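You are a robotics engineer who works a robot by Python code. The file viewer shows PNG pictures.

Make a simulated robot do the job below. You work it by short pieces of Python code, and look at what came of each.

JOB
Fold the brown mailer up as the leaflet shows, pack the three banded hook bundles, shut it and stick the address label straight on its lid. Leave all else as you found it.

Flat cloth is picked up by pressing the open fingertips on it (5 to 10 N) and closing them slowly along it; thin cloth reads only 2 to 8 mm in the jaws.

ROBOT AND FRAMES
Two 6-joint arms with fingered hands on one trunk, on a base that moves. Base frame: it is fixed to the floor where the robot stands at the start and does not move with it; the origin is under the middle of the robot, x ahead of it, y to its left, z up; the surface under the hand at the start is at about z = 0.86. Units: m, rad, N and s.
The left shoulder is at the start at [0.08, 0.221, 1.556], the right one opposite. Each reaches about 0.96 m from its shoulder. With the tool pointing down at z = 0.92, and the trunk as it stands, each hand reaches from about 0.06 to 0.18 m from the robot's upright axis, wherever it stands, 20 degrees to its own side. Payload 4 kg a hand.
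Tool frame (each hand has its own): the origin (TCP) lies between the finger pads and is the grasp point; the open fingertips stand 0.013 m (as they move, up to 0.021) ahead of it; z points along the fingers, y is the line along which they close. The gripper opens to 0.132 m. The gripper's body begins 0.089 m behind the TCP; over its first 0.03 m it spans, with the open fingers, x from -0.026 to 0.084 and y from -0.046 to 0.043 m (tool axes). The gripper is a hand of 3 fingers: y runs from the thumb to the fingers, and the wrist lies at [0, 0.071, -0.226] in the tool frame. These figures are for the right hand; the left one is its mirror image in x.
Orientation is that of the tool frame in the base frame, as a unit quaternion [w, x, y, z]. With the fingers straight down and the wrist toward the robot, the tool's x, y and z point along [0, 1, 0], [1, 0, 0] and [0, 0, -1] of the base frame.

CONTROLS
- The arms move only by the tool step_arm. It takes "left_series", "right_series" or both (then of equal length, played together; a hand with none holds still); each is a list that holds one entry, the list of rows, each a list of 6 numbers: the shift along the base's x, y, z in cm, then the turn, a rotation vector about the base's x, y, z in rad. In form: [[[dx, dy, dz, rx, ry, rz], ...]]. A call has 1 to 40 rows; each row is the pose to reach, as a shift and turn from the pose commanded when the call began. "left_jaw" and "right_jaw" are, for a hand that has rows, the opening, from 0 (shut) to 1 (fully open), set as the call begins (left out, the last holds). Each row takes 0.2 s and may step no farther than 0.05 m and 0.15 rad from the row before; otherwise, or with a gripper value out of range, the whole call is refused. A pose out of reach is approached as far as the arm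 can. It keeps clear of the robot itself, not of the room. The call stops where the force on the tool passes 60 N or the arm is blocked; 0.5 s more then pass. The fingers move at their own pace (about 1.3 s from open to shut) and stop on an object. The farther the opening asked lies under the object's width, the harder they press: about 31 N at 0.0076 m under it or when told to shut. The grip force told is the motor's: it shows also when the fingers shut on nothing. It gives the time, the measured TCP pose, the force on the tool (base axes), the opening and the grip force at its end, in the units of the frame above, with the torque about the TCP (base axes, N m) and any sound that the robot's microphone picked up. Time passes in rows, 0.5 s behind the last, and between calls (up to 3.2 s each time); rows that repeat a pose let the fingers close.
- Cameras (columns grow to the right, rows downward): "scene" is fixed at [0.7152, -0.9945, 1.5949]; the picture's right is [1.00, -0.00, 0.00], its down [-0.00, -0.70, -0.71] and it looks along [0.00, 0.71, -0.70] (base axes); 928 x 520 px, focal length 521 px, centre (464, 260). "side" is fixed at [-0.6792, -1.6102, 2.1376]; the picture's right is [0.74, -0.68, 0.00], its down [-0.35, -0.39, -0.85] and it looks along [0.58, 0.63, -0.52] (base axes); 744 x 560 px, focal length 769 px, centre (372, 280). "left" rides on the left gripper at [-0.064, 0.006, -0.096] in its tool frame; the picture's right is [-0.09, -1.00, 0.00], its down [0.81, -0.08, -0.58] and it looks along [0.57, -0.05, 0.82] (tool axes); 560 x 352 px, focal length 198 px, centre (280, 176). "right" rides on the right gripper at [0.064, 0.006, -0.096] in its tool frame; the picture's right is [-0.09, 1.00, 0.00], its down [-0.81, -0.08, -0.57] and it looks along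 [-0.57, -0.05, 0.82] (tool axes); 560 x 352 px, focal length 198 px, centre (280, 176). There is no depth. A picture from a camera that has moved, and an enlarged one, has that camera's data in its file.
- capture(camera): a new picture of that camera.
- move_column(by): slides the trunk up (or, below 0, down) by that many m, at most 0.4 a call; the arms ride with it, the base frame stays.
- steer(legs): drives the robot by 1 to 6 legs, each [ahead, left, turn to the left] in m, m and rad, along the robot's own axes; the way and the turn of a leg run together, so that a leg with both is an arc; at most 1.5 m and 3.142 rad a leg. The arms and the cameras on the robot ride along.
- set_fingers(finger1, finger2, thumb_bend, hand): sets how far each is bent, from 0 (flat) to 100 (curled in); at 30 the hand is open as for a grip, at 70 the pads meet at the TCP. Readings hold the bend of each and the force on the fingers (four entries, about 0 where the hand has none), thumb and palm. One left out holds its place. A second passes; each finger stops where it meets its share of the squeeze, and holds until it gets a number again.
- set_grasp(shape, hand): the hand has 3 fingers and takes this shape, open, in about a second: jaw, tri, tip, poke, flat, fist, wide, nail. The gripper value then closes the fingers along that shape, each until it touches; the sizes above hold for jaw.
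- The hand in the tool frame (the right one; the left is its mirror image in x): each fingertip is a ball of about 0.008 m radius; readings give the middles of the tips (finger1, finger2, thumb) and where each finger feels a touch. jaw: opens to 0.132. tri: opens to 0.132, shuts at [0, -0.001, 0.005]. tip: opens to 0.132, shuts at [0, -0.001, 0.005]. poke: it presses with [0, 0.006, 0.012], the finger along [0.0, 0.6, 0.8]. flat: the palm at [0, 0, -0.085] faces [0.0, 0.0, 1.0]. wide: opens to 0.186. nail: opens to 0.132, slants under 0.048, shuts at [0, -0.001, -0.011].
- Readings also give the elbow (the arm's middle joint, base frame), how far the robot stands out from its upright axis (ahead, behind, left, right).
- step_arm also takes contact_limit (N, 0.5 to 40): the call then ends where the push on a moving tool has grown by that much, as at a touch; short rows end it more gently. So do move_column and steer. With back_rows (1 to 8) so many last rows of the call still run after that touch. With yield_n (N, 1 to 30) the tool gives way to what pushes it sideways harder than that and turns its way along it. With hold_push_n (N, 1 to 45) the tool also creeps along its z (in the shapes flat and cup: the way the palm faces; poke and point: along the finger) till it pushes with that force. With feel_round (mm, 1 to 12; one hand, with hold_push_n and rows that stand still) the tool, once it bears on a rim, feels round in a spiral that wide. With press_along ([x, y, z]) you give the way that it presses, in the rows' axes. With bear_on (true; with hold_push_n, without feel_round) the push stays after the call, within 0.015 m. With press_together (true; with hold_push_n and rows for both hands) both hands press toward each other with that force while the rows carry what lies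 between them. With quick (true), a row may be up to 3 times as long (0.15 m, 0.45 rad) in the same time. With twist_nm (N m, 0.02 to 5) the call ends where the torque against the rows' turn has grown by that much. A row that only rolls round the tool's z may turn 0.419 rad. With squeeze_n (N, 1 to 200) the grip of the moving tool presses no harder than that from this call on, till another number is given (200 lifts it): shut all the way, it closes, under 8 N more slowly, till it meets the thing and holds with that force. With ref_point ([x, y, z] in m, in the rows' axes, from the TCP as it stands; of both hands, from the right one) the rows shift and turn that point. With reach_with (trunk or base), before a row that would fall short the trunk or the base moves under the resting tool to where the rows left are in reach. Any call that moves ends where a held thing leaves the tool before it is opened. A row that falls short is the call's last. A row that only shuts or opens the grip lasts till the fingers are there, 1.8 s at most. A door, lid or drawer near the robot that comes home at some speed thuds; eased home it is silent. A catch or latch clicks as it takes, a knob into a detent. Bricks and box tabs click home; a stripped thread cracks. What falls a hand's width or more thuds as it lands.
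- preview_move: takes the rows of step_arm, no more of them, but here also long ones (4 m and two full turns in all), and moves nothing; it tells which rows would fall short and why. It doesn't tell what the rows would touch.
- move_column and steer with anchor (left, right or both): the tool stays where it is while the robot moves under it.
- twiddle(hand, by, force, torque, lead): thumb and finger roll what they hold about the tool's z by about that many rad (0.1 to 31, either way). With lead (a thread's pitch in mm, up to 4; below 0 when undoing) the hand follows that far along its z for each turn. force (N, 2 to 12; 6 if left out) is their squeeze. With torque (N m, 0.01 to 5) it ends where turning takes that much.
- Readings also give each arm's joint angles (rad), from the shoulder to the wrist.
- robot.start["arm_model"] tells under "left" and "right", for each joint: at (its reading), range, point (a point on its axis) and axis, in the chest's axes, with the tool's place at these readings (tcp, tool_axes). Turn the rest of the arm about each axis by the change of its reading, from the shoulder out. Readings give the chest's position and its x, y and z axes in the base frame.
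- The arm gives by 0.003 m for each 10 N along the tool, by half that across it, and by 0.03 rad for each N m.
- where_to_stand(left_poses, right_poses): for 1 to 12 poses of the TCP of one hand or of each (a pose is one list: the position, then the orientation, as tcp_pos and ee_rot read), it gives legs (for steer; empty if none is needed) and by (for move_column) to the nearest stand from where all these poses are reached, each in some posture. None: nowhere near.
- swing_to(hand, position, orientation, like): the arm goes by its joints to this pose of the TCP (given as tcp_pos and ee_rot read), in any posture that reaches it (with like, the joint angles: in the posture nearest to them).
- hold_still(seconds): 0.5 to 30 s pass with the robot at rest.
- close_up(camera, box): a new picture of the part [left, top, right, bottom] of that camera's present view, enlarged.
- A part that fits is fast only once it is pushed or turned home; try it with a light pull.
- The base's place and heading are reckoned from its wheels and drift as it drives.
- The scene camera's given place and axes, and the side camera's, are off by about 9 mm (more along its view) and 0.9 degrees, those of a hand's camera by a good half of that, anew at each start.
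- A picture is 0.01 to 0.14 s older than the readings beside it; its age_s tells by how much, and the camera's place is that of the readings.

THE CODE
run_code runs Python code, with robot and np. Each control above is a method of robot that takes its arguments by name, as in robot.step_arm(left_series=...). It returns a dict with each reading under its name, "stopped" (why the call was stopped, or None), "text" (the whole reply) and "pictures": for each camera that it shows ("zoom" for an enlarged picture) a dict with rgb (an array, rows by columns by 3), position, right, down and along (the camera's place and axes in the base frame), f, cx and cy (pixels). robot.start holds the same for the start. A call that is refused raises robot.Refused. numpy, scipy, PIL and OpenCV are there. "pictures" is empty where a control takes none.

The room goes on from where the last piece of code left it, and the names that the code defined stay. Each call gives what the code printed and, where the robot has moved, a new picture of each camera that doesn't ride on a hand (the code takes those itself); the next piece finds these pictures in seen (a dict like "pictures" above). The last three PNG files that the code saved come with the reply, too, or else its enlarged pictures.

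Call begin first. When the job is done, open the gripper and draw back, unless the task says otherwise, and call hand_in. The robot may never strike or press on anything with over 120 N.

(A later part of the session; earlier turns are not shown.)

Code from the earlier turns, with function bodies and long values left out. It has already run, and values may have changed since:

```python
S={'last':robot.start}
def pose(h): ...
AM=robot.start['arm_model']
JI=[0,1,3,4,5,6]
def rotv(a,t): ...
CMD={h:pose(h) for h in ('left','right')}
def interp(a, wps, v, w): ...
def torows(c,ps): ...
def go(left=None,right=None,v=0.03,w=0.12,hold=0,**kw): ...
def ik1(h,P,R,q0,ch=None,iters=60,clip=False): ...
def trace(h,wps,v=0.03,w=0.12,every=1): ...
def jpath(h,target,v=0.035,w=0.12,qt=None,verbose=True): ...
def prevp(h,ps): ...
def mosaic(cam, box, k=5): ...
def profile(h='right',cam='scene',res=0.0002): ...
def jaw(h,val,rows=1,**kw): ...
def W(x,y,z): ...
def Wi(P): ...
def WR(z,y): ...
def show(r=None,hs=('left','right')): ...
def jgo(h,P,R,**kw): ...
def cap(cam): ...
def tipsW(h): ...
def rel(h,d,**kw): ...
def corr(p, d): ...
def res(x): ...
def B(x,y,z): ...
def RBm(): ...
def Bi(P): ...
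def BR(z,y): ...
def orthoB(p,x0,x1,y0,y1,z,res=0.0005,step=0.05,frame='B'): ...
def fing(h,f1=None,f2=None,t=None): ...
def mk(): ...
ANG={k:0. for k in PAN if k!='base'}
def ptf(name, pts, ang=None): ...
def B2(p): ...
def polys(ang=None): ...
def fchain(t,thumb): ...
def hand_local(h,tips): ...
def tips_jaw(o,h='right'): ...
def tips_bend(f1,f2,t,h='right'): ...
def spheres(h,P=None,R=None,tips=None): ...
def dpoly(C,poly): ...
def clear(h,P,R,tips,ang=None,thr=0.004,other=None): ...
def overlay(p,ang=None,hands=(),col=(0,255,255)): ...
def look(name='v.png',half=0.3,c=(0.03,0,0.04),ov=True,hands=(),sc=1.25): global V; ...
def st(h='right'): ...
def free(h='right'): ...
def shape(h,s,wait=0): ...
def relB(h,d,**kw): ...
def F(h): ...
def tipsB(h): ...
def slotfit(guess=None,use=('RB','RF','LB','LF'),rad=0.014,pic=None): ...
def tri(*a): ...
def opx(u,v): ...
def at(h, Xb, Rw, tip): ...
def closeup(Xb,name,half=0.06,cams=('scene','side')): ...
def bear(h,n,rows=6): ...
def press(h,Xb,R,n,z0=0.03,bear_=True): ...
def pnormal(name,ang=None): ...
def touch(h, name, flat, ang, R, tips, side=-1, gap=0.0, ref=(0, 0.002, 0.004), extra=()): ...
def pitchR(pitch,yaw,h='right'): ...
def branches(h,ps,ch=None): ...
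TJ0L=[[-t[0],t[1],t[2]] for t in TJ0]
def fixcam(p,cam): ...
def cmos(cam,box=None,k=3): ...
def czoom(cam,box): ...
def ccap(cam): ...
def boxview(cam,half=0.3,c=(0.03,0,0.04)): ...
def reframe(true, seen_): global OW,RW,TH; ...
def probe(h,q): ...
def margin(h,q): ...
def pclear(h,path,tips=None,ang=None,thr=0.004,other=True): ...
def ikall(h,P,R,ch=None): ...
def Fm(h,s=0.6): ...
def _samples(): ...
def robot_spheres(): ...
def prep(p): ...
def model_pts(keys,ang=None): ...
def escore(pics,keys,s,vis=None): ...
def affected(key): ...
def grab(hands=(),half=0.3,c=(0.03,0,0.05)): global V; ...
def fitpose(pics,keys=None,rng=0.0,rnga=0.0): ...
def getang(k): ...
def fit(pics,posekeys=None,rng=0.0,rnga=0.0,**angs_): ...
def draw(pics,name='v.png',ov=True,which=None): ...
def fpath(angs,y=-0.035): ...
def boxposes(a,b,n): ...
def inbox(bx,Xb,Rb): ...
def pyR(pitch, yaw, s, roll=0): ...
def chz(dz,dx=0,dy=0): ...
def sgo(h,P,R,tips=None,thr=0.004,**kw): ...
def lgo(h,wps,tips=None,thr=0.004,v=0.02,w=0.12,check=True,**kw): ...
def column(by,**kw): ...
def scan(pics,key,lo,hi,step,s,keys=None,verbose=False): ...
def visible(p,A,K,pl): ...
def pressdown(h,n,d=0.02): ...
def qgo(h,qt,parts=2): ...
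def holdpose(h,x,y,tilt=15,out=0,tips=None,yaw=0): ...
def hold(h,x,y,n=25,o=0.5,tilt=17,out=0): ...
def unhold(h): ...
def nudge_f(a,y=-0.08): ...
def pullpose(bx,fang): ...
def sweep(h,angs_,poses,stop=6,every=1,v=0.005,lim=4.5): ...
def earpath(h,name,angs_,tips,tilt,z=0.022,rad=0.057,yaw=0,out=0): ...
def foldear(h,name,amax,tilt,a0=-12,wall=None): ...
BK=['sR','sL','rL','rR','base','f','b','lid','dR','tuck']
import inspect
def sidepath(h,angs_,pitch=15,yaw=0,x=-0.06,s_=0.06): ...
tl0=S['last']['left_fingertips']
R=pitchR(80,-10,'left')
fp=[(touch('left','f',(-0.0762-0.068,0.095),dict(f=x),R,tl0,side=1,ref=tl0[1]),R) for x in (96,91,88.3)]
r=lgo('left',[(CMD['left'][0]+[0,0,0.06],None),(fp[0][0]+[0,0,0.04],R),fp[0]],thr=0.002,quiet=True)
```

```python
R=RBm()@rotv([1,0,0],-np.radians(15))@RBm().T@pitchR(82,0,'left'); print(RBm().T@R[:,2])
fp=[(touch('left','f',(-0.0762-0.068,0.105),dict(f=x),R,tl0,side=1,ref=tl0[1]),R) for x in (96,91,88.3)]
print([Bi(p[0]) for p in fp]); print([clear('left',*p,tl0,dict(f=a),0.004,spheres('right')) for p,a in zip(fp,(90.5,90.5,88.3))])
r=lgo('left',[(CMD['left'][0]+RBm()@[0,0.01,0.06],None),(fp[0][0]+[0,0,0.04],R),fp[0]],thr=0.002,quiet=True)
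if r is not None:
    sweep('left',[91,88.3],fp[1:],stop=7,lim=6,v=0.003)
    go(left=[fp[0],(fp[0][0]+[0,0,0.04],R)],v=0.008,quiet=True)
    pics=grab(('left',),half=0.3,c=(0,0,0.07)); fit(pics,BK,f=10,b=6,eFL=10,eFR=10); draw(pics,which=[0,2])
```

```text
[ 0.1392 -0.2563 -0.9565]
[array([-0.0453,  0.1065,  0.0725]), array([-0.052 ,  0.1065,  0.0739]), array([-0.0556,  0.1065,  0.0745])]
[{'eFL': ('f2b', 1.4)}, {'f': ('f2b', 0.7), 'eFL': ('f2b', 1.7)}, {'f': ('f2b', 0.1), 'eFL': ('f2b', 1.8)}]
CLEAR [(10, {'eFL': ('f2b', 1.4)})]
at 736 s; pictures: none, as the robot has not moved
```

```python
fp=[(touch('left','f',(-0.0762-0.068,0.099),dict(f=x),R,tl0,side=1,ref=tl0[1]),R) for x in (96,91,88.3)]
r=lgo('left',[(CMD['left'][0]+RBm()@[0,0.01,0.06],None),(fp[0][0]+[0,0,0.04],R),fp[0]],thr=0.002,quiet=True)
if r is not None:
    sweep('left',[91,88.3],fp[1:],stop=7,lim=6,v=0.003)
    go(left=[fp[0],(fp[0][0]+[0,0,0.04],R)],v=0.008,quiet=True)
    pics=grab(('left',),half=0.3,c=(0,0,0.07)); fit(pics,BK,f=10,b=6,eFL=10,eFR=10); draw(pics,which=[0,2])
```

```text
CLEAR [(10, {'other': ('tha', 'palm', 18.6)})]
at 736 s; pictures: none, as the robot has not moved
```

```python
OTH=0.012
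exec(inspect.getsource(clear).replace("D[i,j]<0.02","D[i,j]<OTH"),globals())
r=lgo('left',[(CMD['left'][0]+RBm()@[0,0.01,0.06],None),(fp[0][0]+[0,0,0.04],R),fp[0]],thr=0.002,quiet=True)
if r is not None:
    sweep('left',[91,88.3],fp[1:],stop=7,lim=6,v=0.003)
    go(left=[fp[0],(fp[0][0]+[0,0,0.04],R)],v=0.008,quiet=True)
    pics=grab(('left',),half=0.3,c=(0,0,0.07)); fit(pics,BK,f=10,b=6,eFL=10,eFR=10); draw(pics,which=[0,2])
```

```text
91:[1.3, -0.8, 2.7] 88.3:[0.5, -0.7, 0.3]
{'x': 0.0341, 'y': 0.036, 'a': 0.0505} {'f': 83.5, 'b': 88.0, 'lid': 0.5, 'eFL': 78.0, 'eBL': 85.0, 'eFR': 88.0, 'eBR': 87.5, 'qR': 2.2, 'rR': 2.2}
at 743 s; pictures: scene, side, v.png
```

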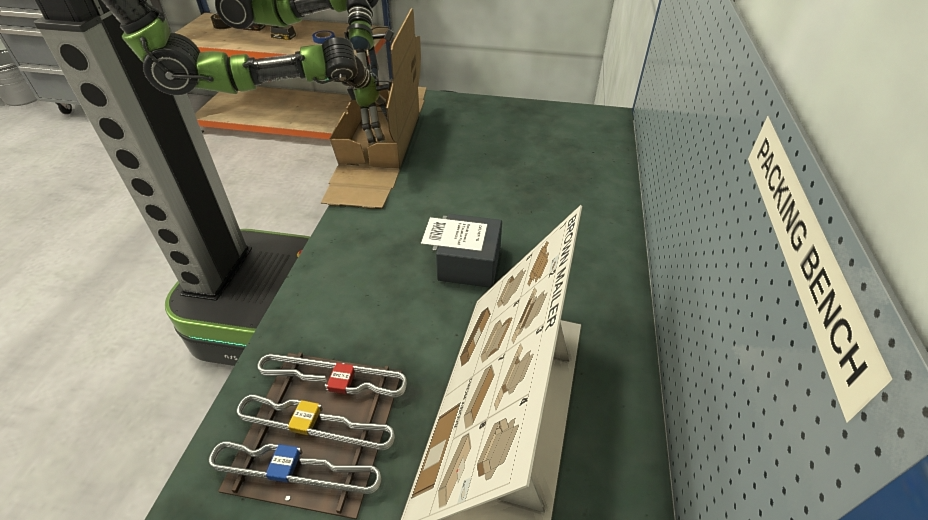

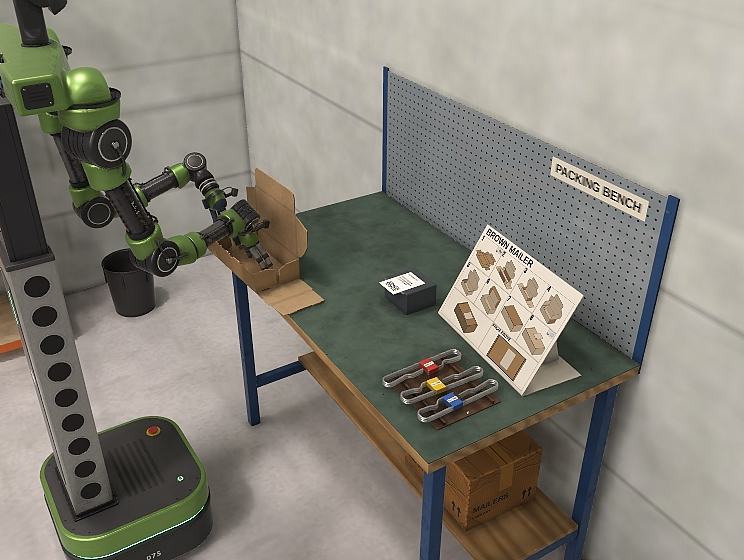

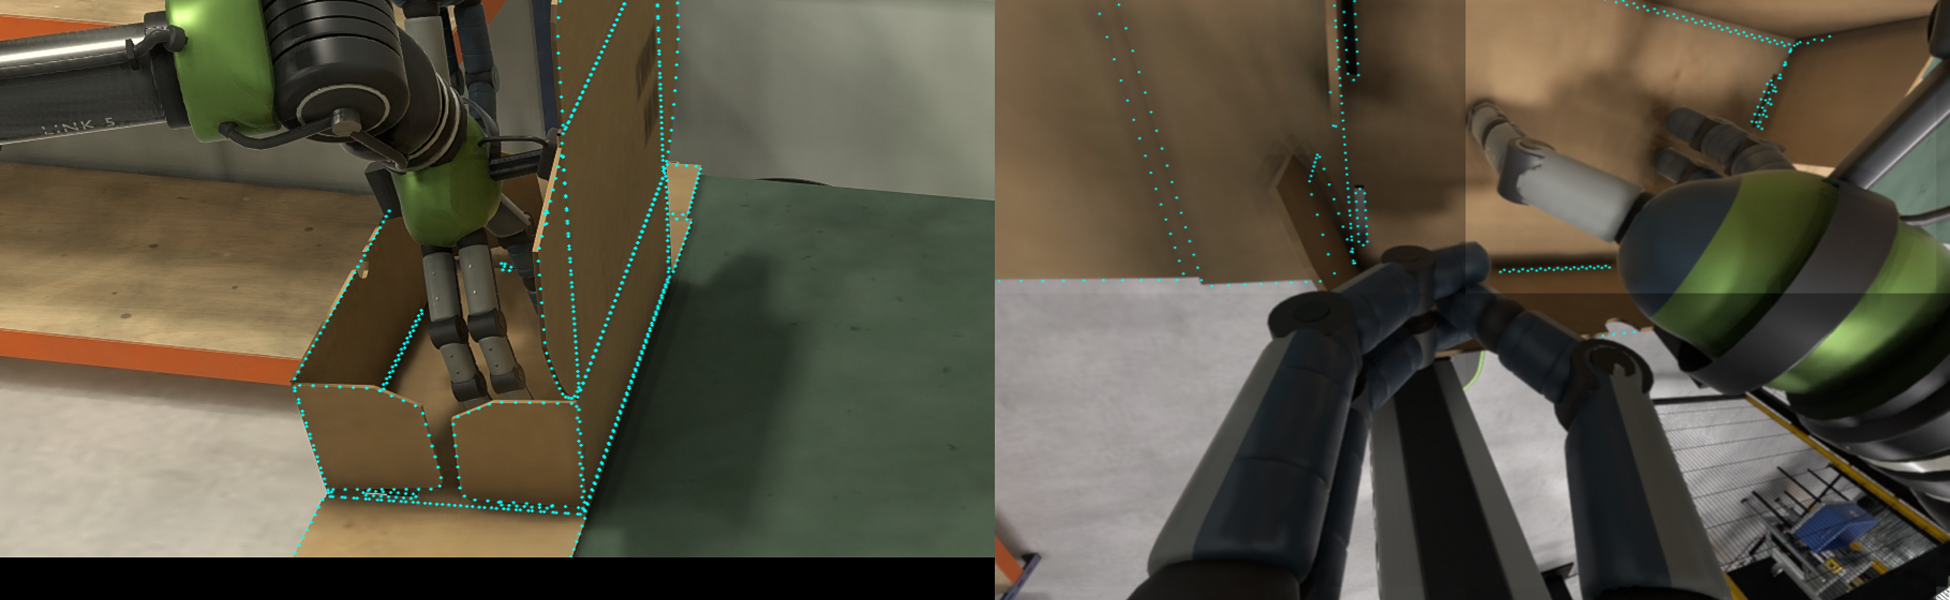

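```python
fit(pics,[],eFL=(55,95))
R=pitchR(65,-20,'left'); fp=[(touch('left','f',(-0.0762-0.056,0.10),dict(f=x),R,tl0,ref=tl0[0]),R) for x in (72,80,86,89)]
r=lgo('left',[(fp[0][0]+RBm()@[0,0.01,0.06],R),fp[0]],quiet=True)
if r is not None:
    sweep('left',[80,86,89],fp[1:],stop=7,lim=6,v=0.003)
    go(left=fp[:1],v=0.006,quiet=True)
    pics=grab(('left',),half=0.3,c=(0,0,0.07)); fit(pics,BK,f=10,b=6,eFL=(55,95),eFR=10); draw(pics,which=[0,2])
```

```text
{'x': 0.0341, 'y': 0.036, 'a': 0.0505} {'f': 83.5, 'b': 88.0, 'lid': 0.5, 'eFL': 69.5, 'eBL': 85.0, 'eFR': 88.0, 'eBR': 87.5, 'qR': 2.2, 'rR': 2.2}
80:[-0.3, 0.4, -0.2] 86:[-1.1, -0.5, -0.1] 89:[-1.1, -0.4, -0.5]
{'x': 0.0345, 'y': 0.0355, 'a': 0.0481} {'f': 89.5, 'b': 88.5, 'lid': 0.5, 'eFL': 67.5, 'eBL': 85.0, 'eFR': 88.5, 'eBR': 87.5, 'qR': 2.2, 'rR': 2.2}
at 750 s; pictures: scene, side, v.png
```

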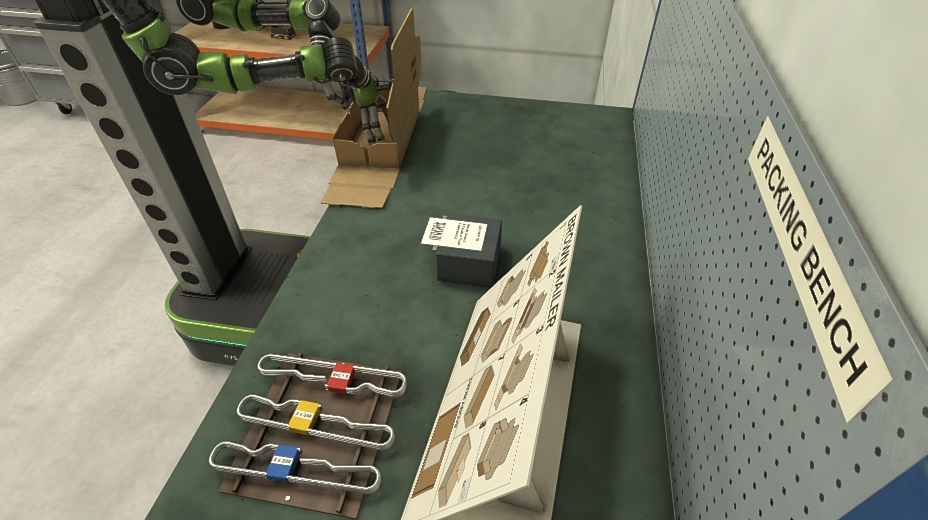

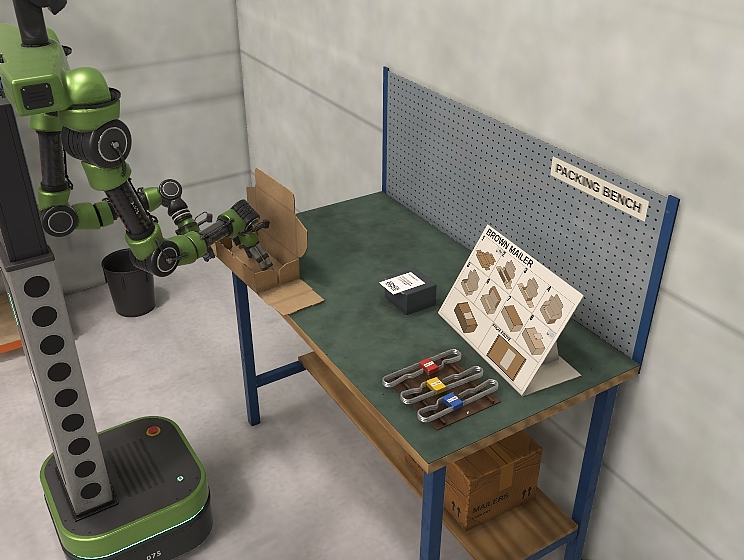

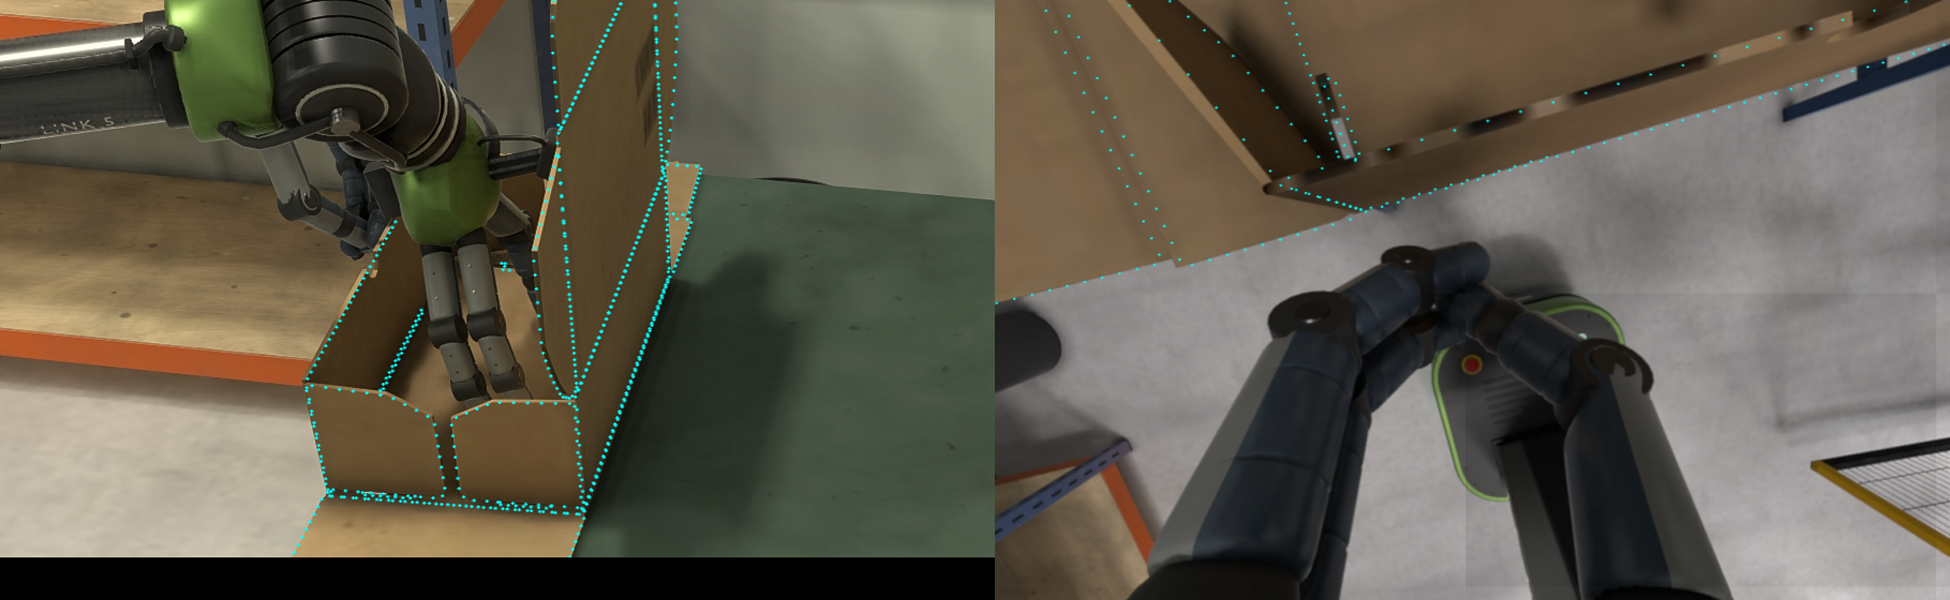

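```python
ANG['f']=89
R=BR((0.15,-0.75,-0.8),(0,1,0)); EA=(55,68,80,92,100)
ep=[(touch('left','eFL',(-0.0762-0.032,0.1378+0.052),dict(eFL=x),R,tl0,ref=(0,0,0.004)),R) for x in EA]
print([Bi(p[0]) for p in ep]); print([clear('left',*p,tl0,dict(eFL=a),0.004,spheres('right')) for p,a in zip(ep,EA)]); branches('left',ep)
r=lgo('left',(B(-0.12,0.16,0.12),None),quiet=True)
if r is not None: r=sgo('left',ep[0][0]+RBm()@[0,0.03,0.06],R,quiet=True)
if r is not None: r=lgo('left',ep[0],quiet=True)
if r is not None:
    sweep('left',EA[1:],ep[1:],stop=5,lim=4,v=0.004)
    go(left=[ep[0],(ep[0][0]+RBm()@[0,0.03,0.06],R)],v=0.01,quiet=True)
    pics=grab(('left',),half=0.3,c=(0,0,0.07)); fit(pics,BK,f=6,b=6,eFL=(55,105),eBL=10); draw(pics,which=[0,2])
```

```text
[array([-0.0438,  0.1833,  0.037 ]), array([-0.0341,  0.1724,  0.0371]), array([-0.028 ,  0.1604,  0.0372]), array([-0.025 ,  0.1483,  0.0373]), array([-0.0241,  0.1425,  0.0373])]
[{'eFL': ('f1c', 0.0)}, {'eFL': ('f1c', 0.0)}, {'eFL': ('f1c', 0.0)}, {'eFL': ('f2c', 0.1)}, {'eFL': ('f2c', 0.0)}]
  start [ 0.43  0.18  1.19 -1.78  1.89 -2.01] end [ 0.33  0.19  1.17 -1.75  1.79 -1.99] margin 0.11 bad []
  start [ 0.43  0.18  1.19  1.36 -1.89  1.13] end [ 0.33  0.19  1.17  1.39 -1.79  1.15] margin 0.11 bad []
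68:[-0.2, 0.1, 0.0] 80:[0.7, -0.2, -0.3] 92:[-0.1, 0.5, -0.1] 100:[0.1, 0.1, -0.1]
{'x': 0.0346, 'y': 0.0354, 'a': 0.0533} {'f': 88.0, 'b': 88.5, 'lid': 0.5, 'eFL': 80.5, 'eBL': 85.0, 'eFR': 88.5, 'eBR': 87.5, 'qR': 2.2, 'rR': 2.2}
at 765 s; pictures: scene, side, v.png
```

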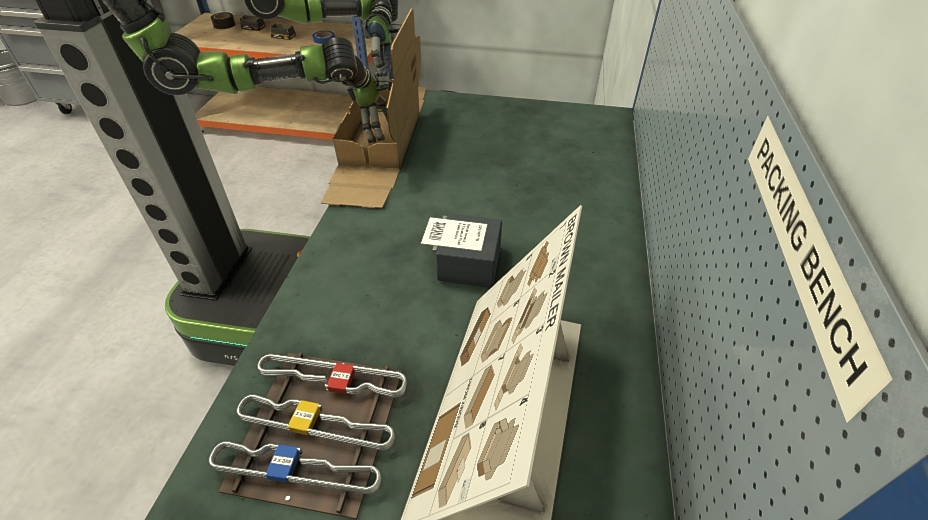

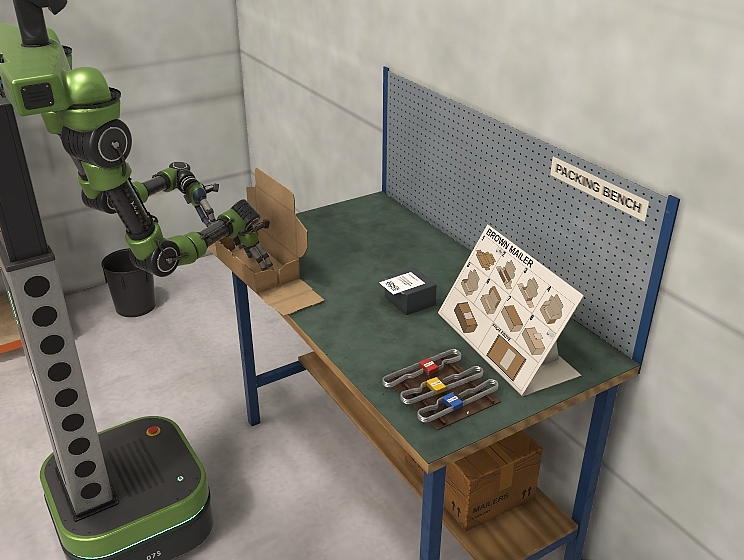

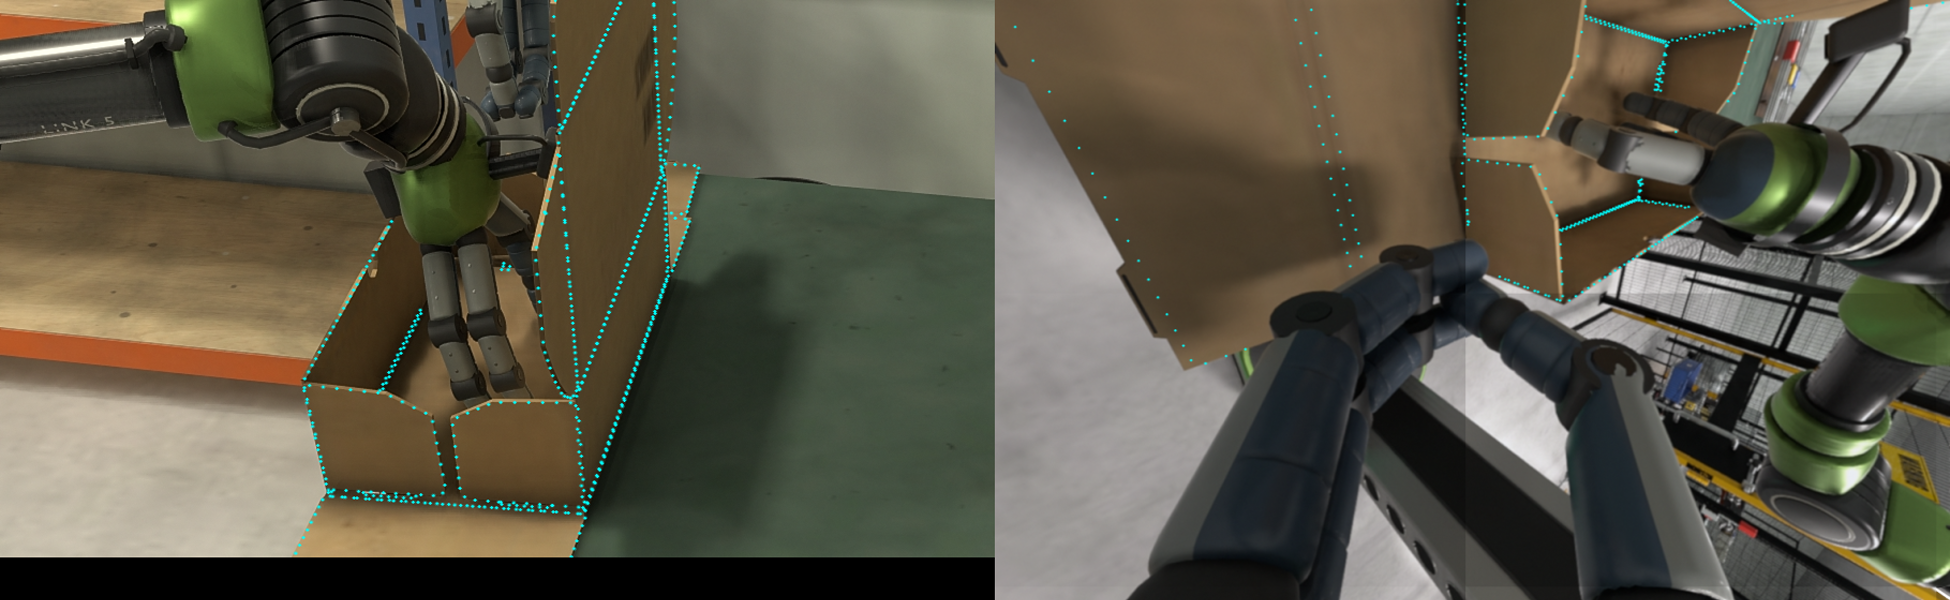

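```python
EA=(70,85,100,115,126)
ep=[(touch('left','eFL',(-0.0762-0.034,0.1378+0.05),dict(eFL=x),R,tl0,ref=(0,0,0.004)),R) for x in EA]
print([Bi(p[0]) for p in ep]); print([clear('left',*p,tl0,dict(eFL=a),0.006,spheres('right')) for p,a in zip(ep,EA)])
tilt=(0,28); jaw('left',1.0,rows=2); st('left')
print(foldear('left','eFL',131,(0,28),a0=66))
```

```text
[array([-0.0354,  0.1699,  0.0399]), array([-0.029 ,  0.1549,  0.0401]), array([-0.0268,  0.1428,  0.0402]), array([-0.0267,  0.1321,  0.0402]), array([-0.0281,  0.1241,  0.0401])]
[{'eFL': ('f1c', 0.0)}, {'eFL': ('f1c', 0.1)}, {'eFL': ('f2c', 0.0)}, {'eFL': ('f2c', 0.0)}, {'eFL': ('f2c', 0.0)}]
[[-0.0116, 0.0725, 0.0057], [0.0123, 0.0738, 0.0052], [-0.0007, -0.075, 0.0039]] [30.0, 30.0, 30.0] [0.0, 0.1, 0.1, 0.0, 0.0, 0.1] 0.1 None
left every row is in reach
80:[-0.3, 0.2, 0.7] 100:[0.6, 1.0, 0.7] 115:[-0.5, 0.8, 0.6] 131:[-0.3, 1.3, 0.2]
{'x': 0.0347, 'y': 0.0368, 'a': 0.0516} {'f': 88.0, 'b': 88.5, 'lid': 0.5, 'eFL': 126.0, 'eBL': 85.0, 'eFR': 88.5, 'eBR': 87.5, 'qR': 2.2, 'rR': 2.2}
{'x': 0.0346, 'y': 0.0362, 'a': 0.0502} {'f': 87.5, 'b': 88.5, 'lid': 0.5, 'eFL': 87.0, 'eBL': 85.0, 'eFR': 88.5, 'eBR': 87.5, 'qR': 2.2, 'rR': 2.2}
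True
at 781 s; pictures: scene, side, v.png
```

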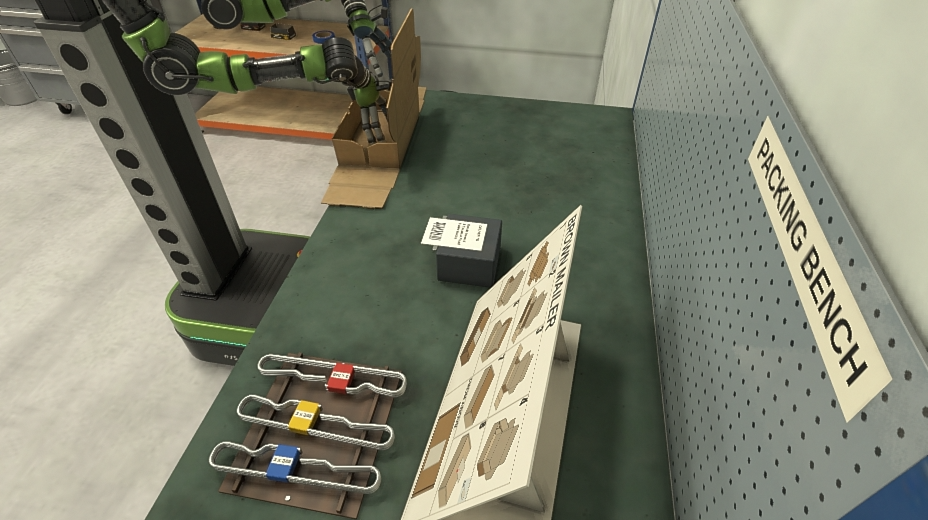

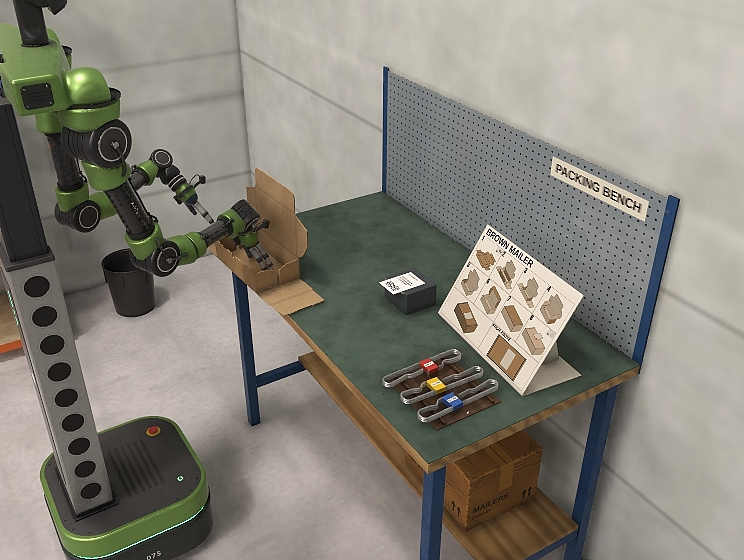

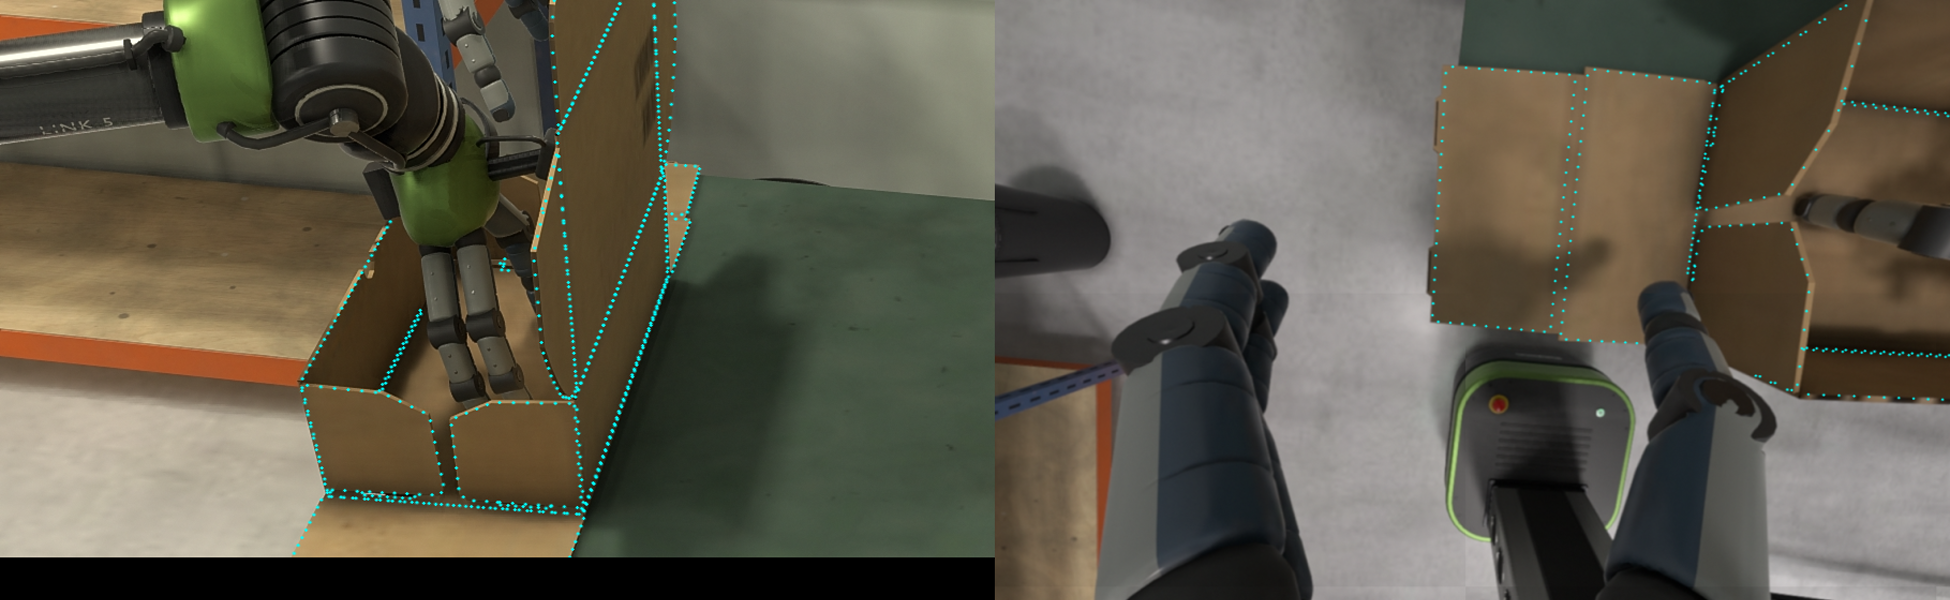

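```python
jaw('left',0,rows=2); st('left'); tl0=S['last']['left_fingertips']
SA=[-8,0,10,20,30,45,60,72,80,86]
sp=sidepath('left',SA,12,20,x=-0.058)
R=sp[0][1]
P0=B(-0.066,0.38,0.06); P1=B(-0.066,0.38,-0.04); P2=B(-0.064,0.21,-0.04)
branches('left',[(P0,R),(P1,R),(P2,R)]+sp)
r=sgo('left',P0,R)
print(np.array(S['last']['left_joint angles'])[JI])
if r is not None: r=lgo('left',[(P1,R),(P2,R),sp[0]],thr=0.003)
pics=grab(('left',),half=0.3,c=(0,0.1,0.03)); draw(pics,which=[1,2])
```

```text
[[-0.0125, 0.0002, 0.0026], [0.0118, 0.0017, 0.0028], [-0.0001, 0.0022, -0.0007]] [73.0, 73.0, 73.0] [0.0, 0.0, 0.0, 0.1, 0.1, 0.0] 30.9 None
  start [ 0.95 -0.18  1.46  1.4  -1.56 -0.16] end [ 0.39 -0.33  1.58  1.47 -1.34 -0.15] margin 0.04 bad [2]
  start [ 0.95 -0.18  1.46 -1.74  1.56  2.98] end [ 0.39 -0.33  1.58 -1.67  1.34  2.99] margin 0.01 bad [2]
left pW [-0.0495  0.414   0.0457] y [-0.03  1.   -0.01] z [ 0.98  0.03 -0.21] FW [-1.1 -0.9  0.2] op 0.0001 g 30.8
[ 0.969 -0.155  1.388  1.396 -1.593 -0.201]
left pW [-0.0375  0.2286 -0.0497] y [-0.03  1.   -0.01] z [ 0.98  0.03 -0.21] FW [ 0.2 -0.3  0. ] op 0.0001 g 30.9
at 793 s; pictures: scene, side, v.png
```

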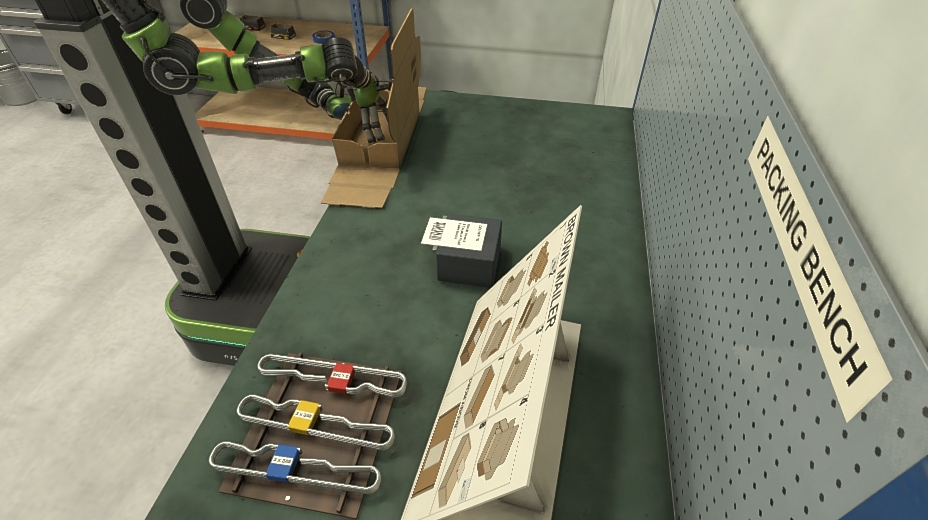

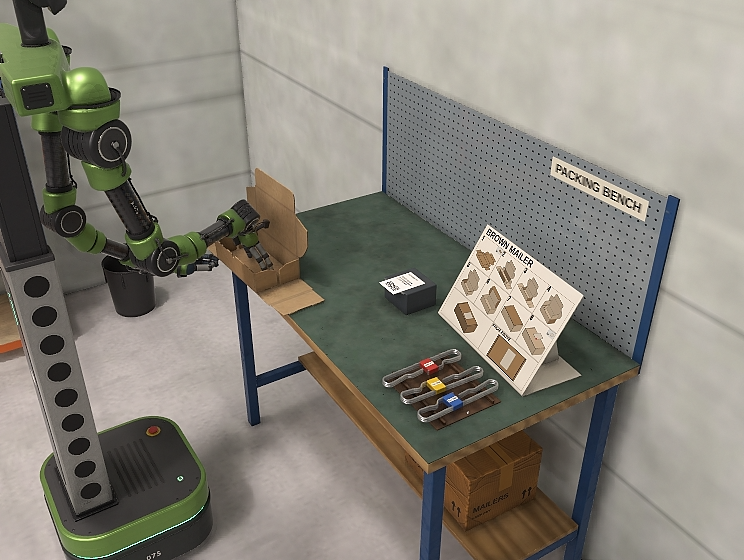

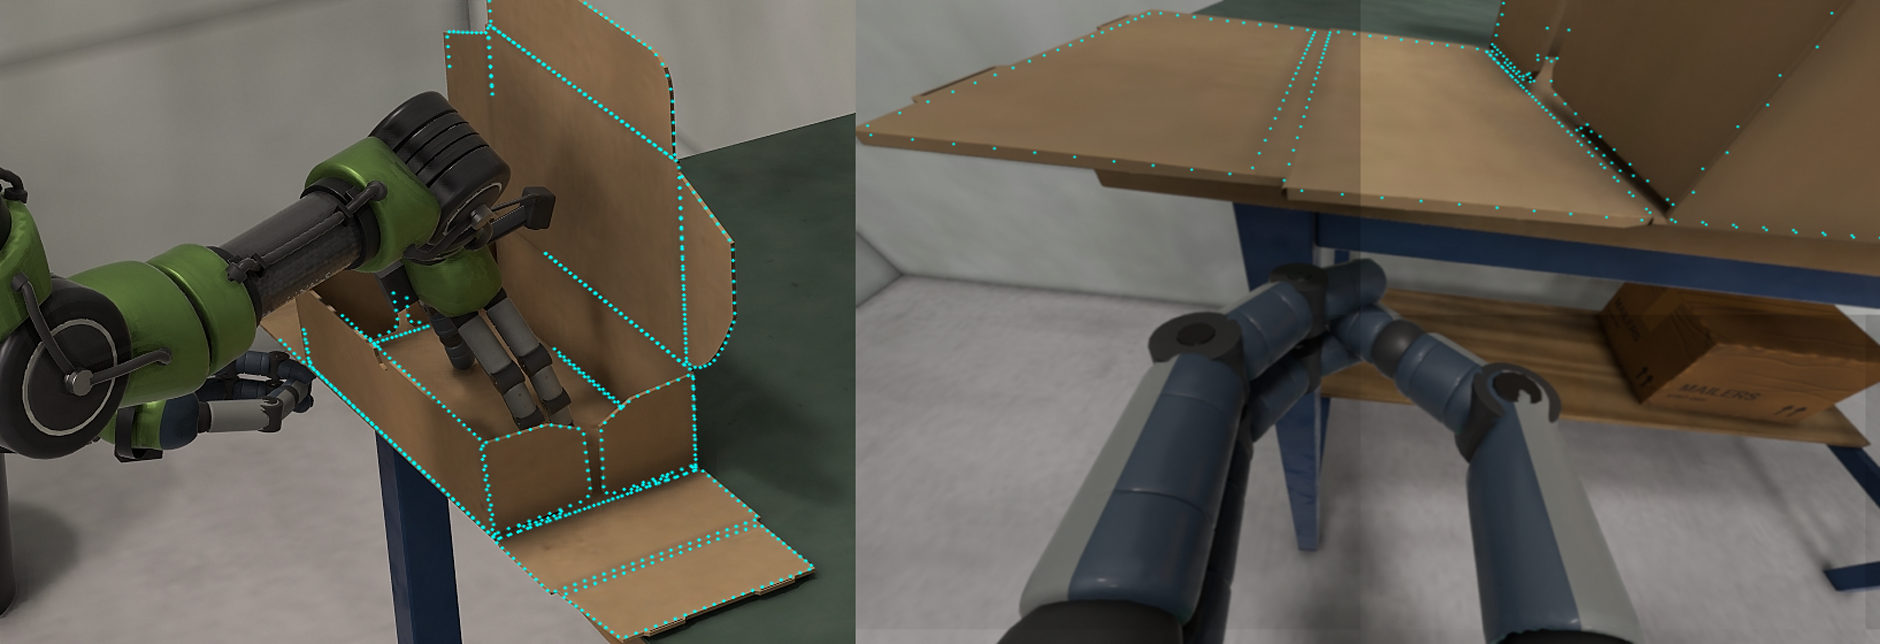

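```python
ok=prevp('left',interp(CMD['left'],sp[1:],0.015,0.1))
if ok:
    sweep('left',SA[1:7],sp[1:7],stop=7,lim=5)
    ANG['sL']=58; pics=grab(('left',),half=0.3,c=(0,0.1,0.06)); fit(pics,[k for k in BK if k not in('sL','rL')],sL=15,RL=(-10,20),f=5); draw(pics,which=[0,1,2])
```

```text
left every row is in reach
0:[0.3, 0.3, 0.9] 10:[0.8, -0.1, -0.6] 20:[-1.0, 0.3, -0.5] 30:[0.9, -0.1, -2.2] 45:[-1.4, -0.7, -4.3] 60:[-1.2, 1.2, -2.7]
{'x': 0.0347, 'y': 0.0364, 'a': 0.0529} {'f': 87.0, 'b': 88.5, 'lid': 0.5, 'eFL': 87.0, 'eBL': 85.0, 'sL': 46.5, 'qL': 2.2, 'rL': 2.2, 'eFR': 88.5, 'eBR': 87.5, 'qR': 2.2, 'rR': 2.2}
at 800 s; pictures: scene, side, v.png
```

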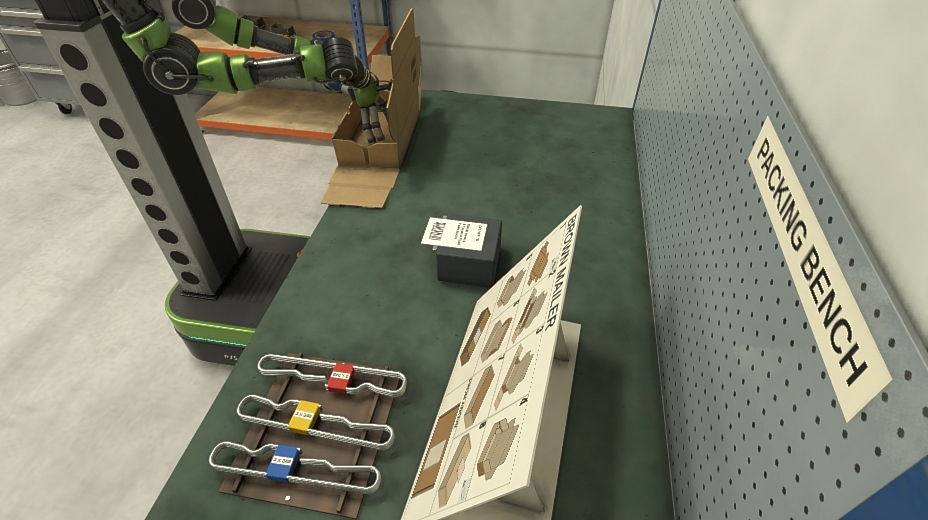

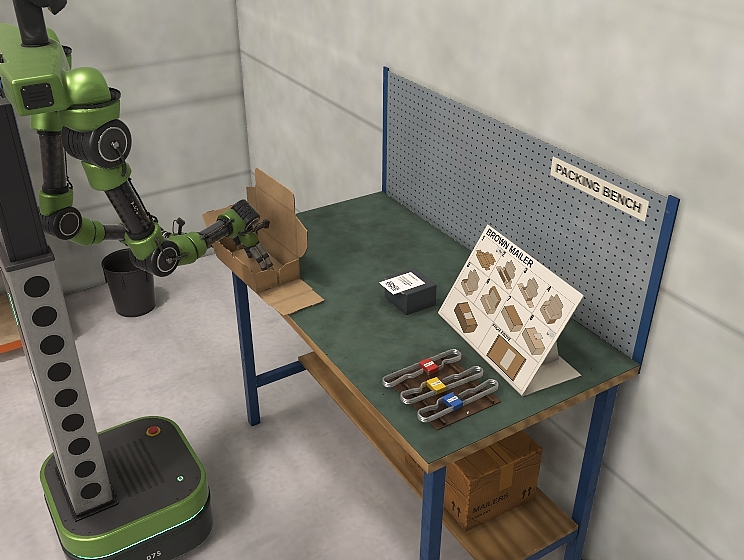

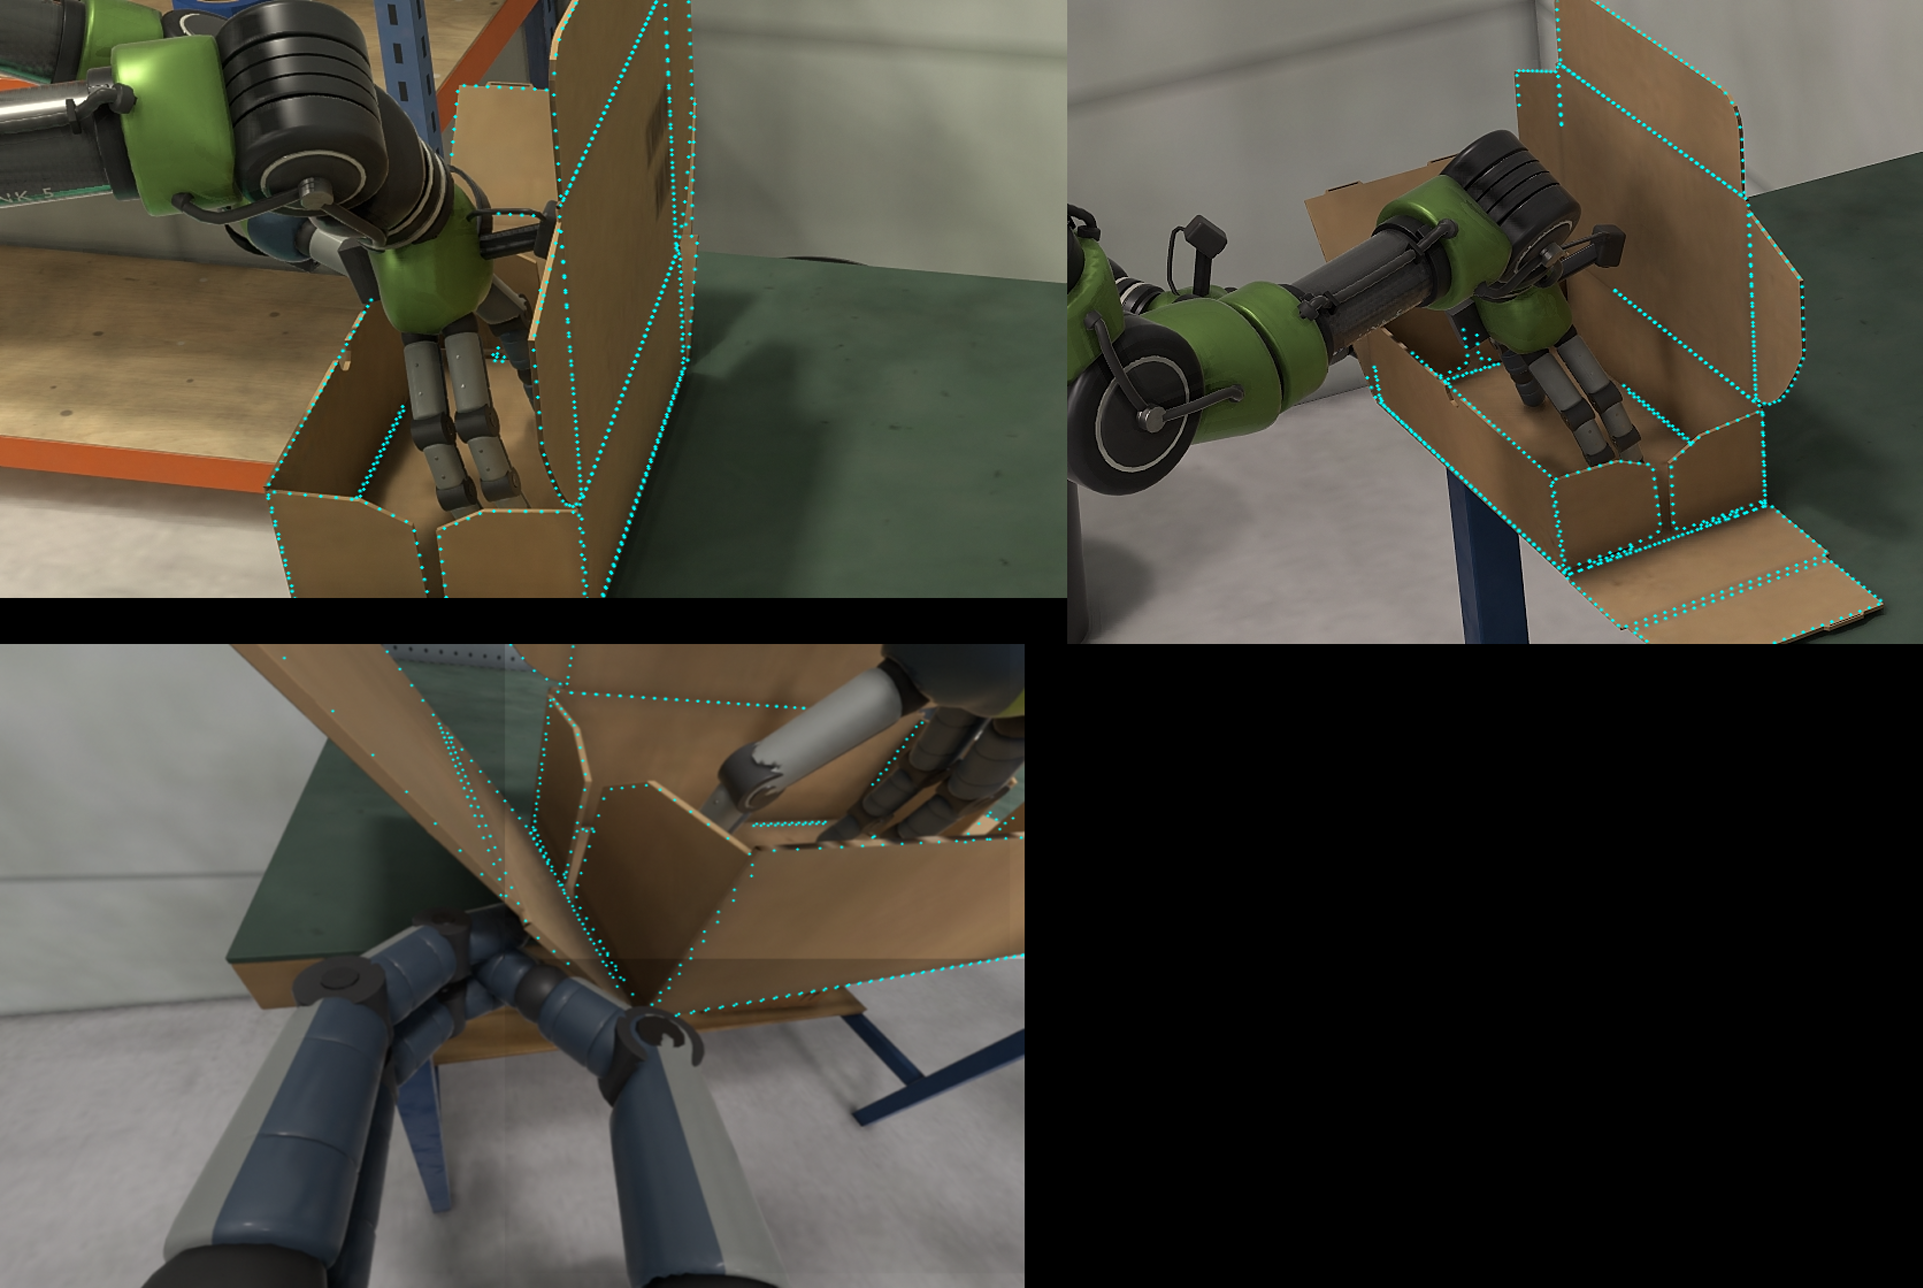

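```python
st('left'); show(); print(Bi(pose('left')[0]),Bi(CMD['left'][0]),tipsB('left'))
print(clear('left',*pose('left'),S['last']['left_fingertips'],None,0.01))
print(ptf('sL',[(-0.0775,0.2),(-0.0775,0.216)]))
closeup((-0.07,0.185,0.045),'v.png',half=0.06,cams=('left','scene'))
```

```text
[[-0.012, 0.002, 0.0028], [0.0117, 0.0008, 0.0038], [0.0001, 0.0032, -0.0005]] [73.0, 73.0, 73.0] [0.0, 0.0, 0.0, 0.0, 2.8, 0.0] 31.0 [None, None, [-0.0073, -0.0195, -0.0124]]
left pW [-0.0367  0.2221  0.0277] y [ 0.2   0.98 -0.01] z [ 0.96 -0.2  -0.21] FW [-1.2  1.2 -2.7] op 0.0001 g 31.0
right pW [0.0447 0.0428 0.0177] y [ 0.05 -1.    0.02] z [ 0.3   0.   -0.95] FW [-2.   2.3 32.2] op 0.1043 g 0.5
[-0.0614  0.1893  0.0277] [-0.0618  0.1898  0.0422] [[-0.0559  0.19    0.0389]
 [-0.06    0.1897  0.0155]
 [-0.0611  0.1925  0.0277]]
{'sL': ('thb', -0.9), 'qL': ('f1c', 7.8)}
[[-0.0775  0.1813  0.045 ]
 [-0.0775  0.1923  0.0566]]
at 800 s; pictures: v.png
```

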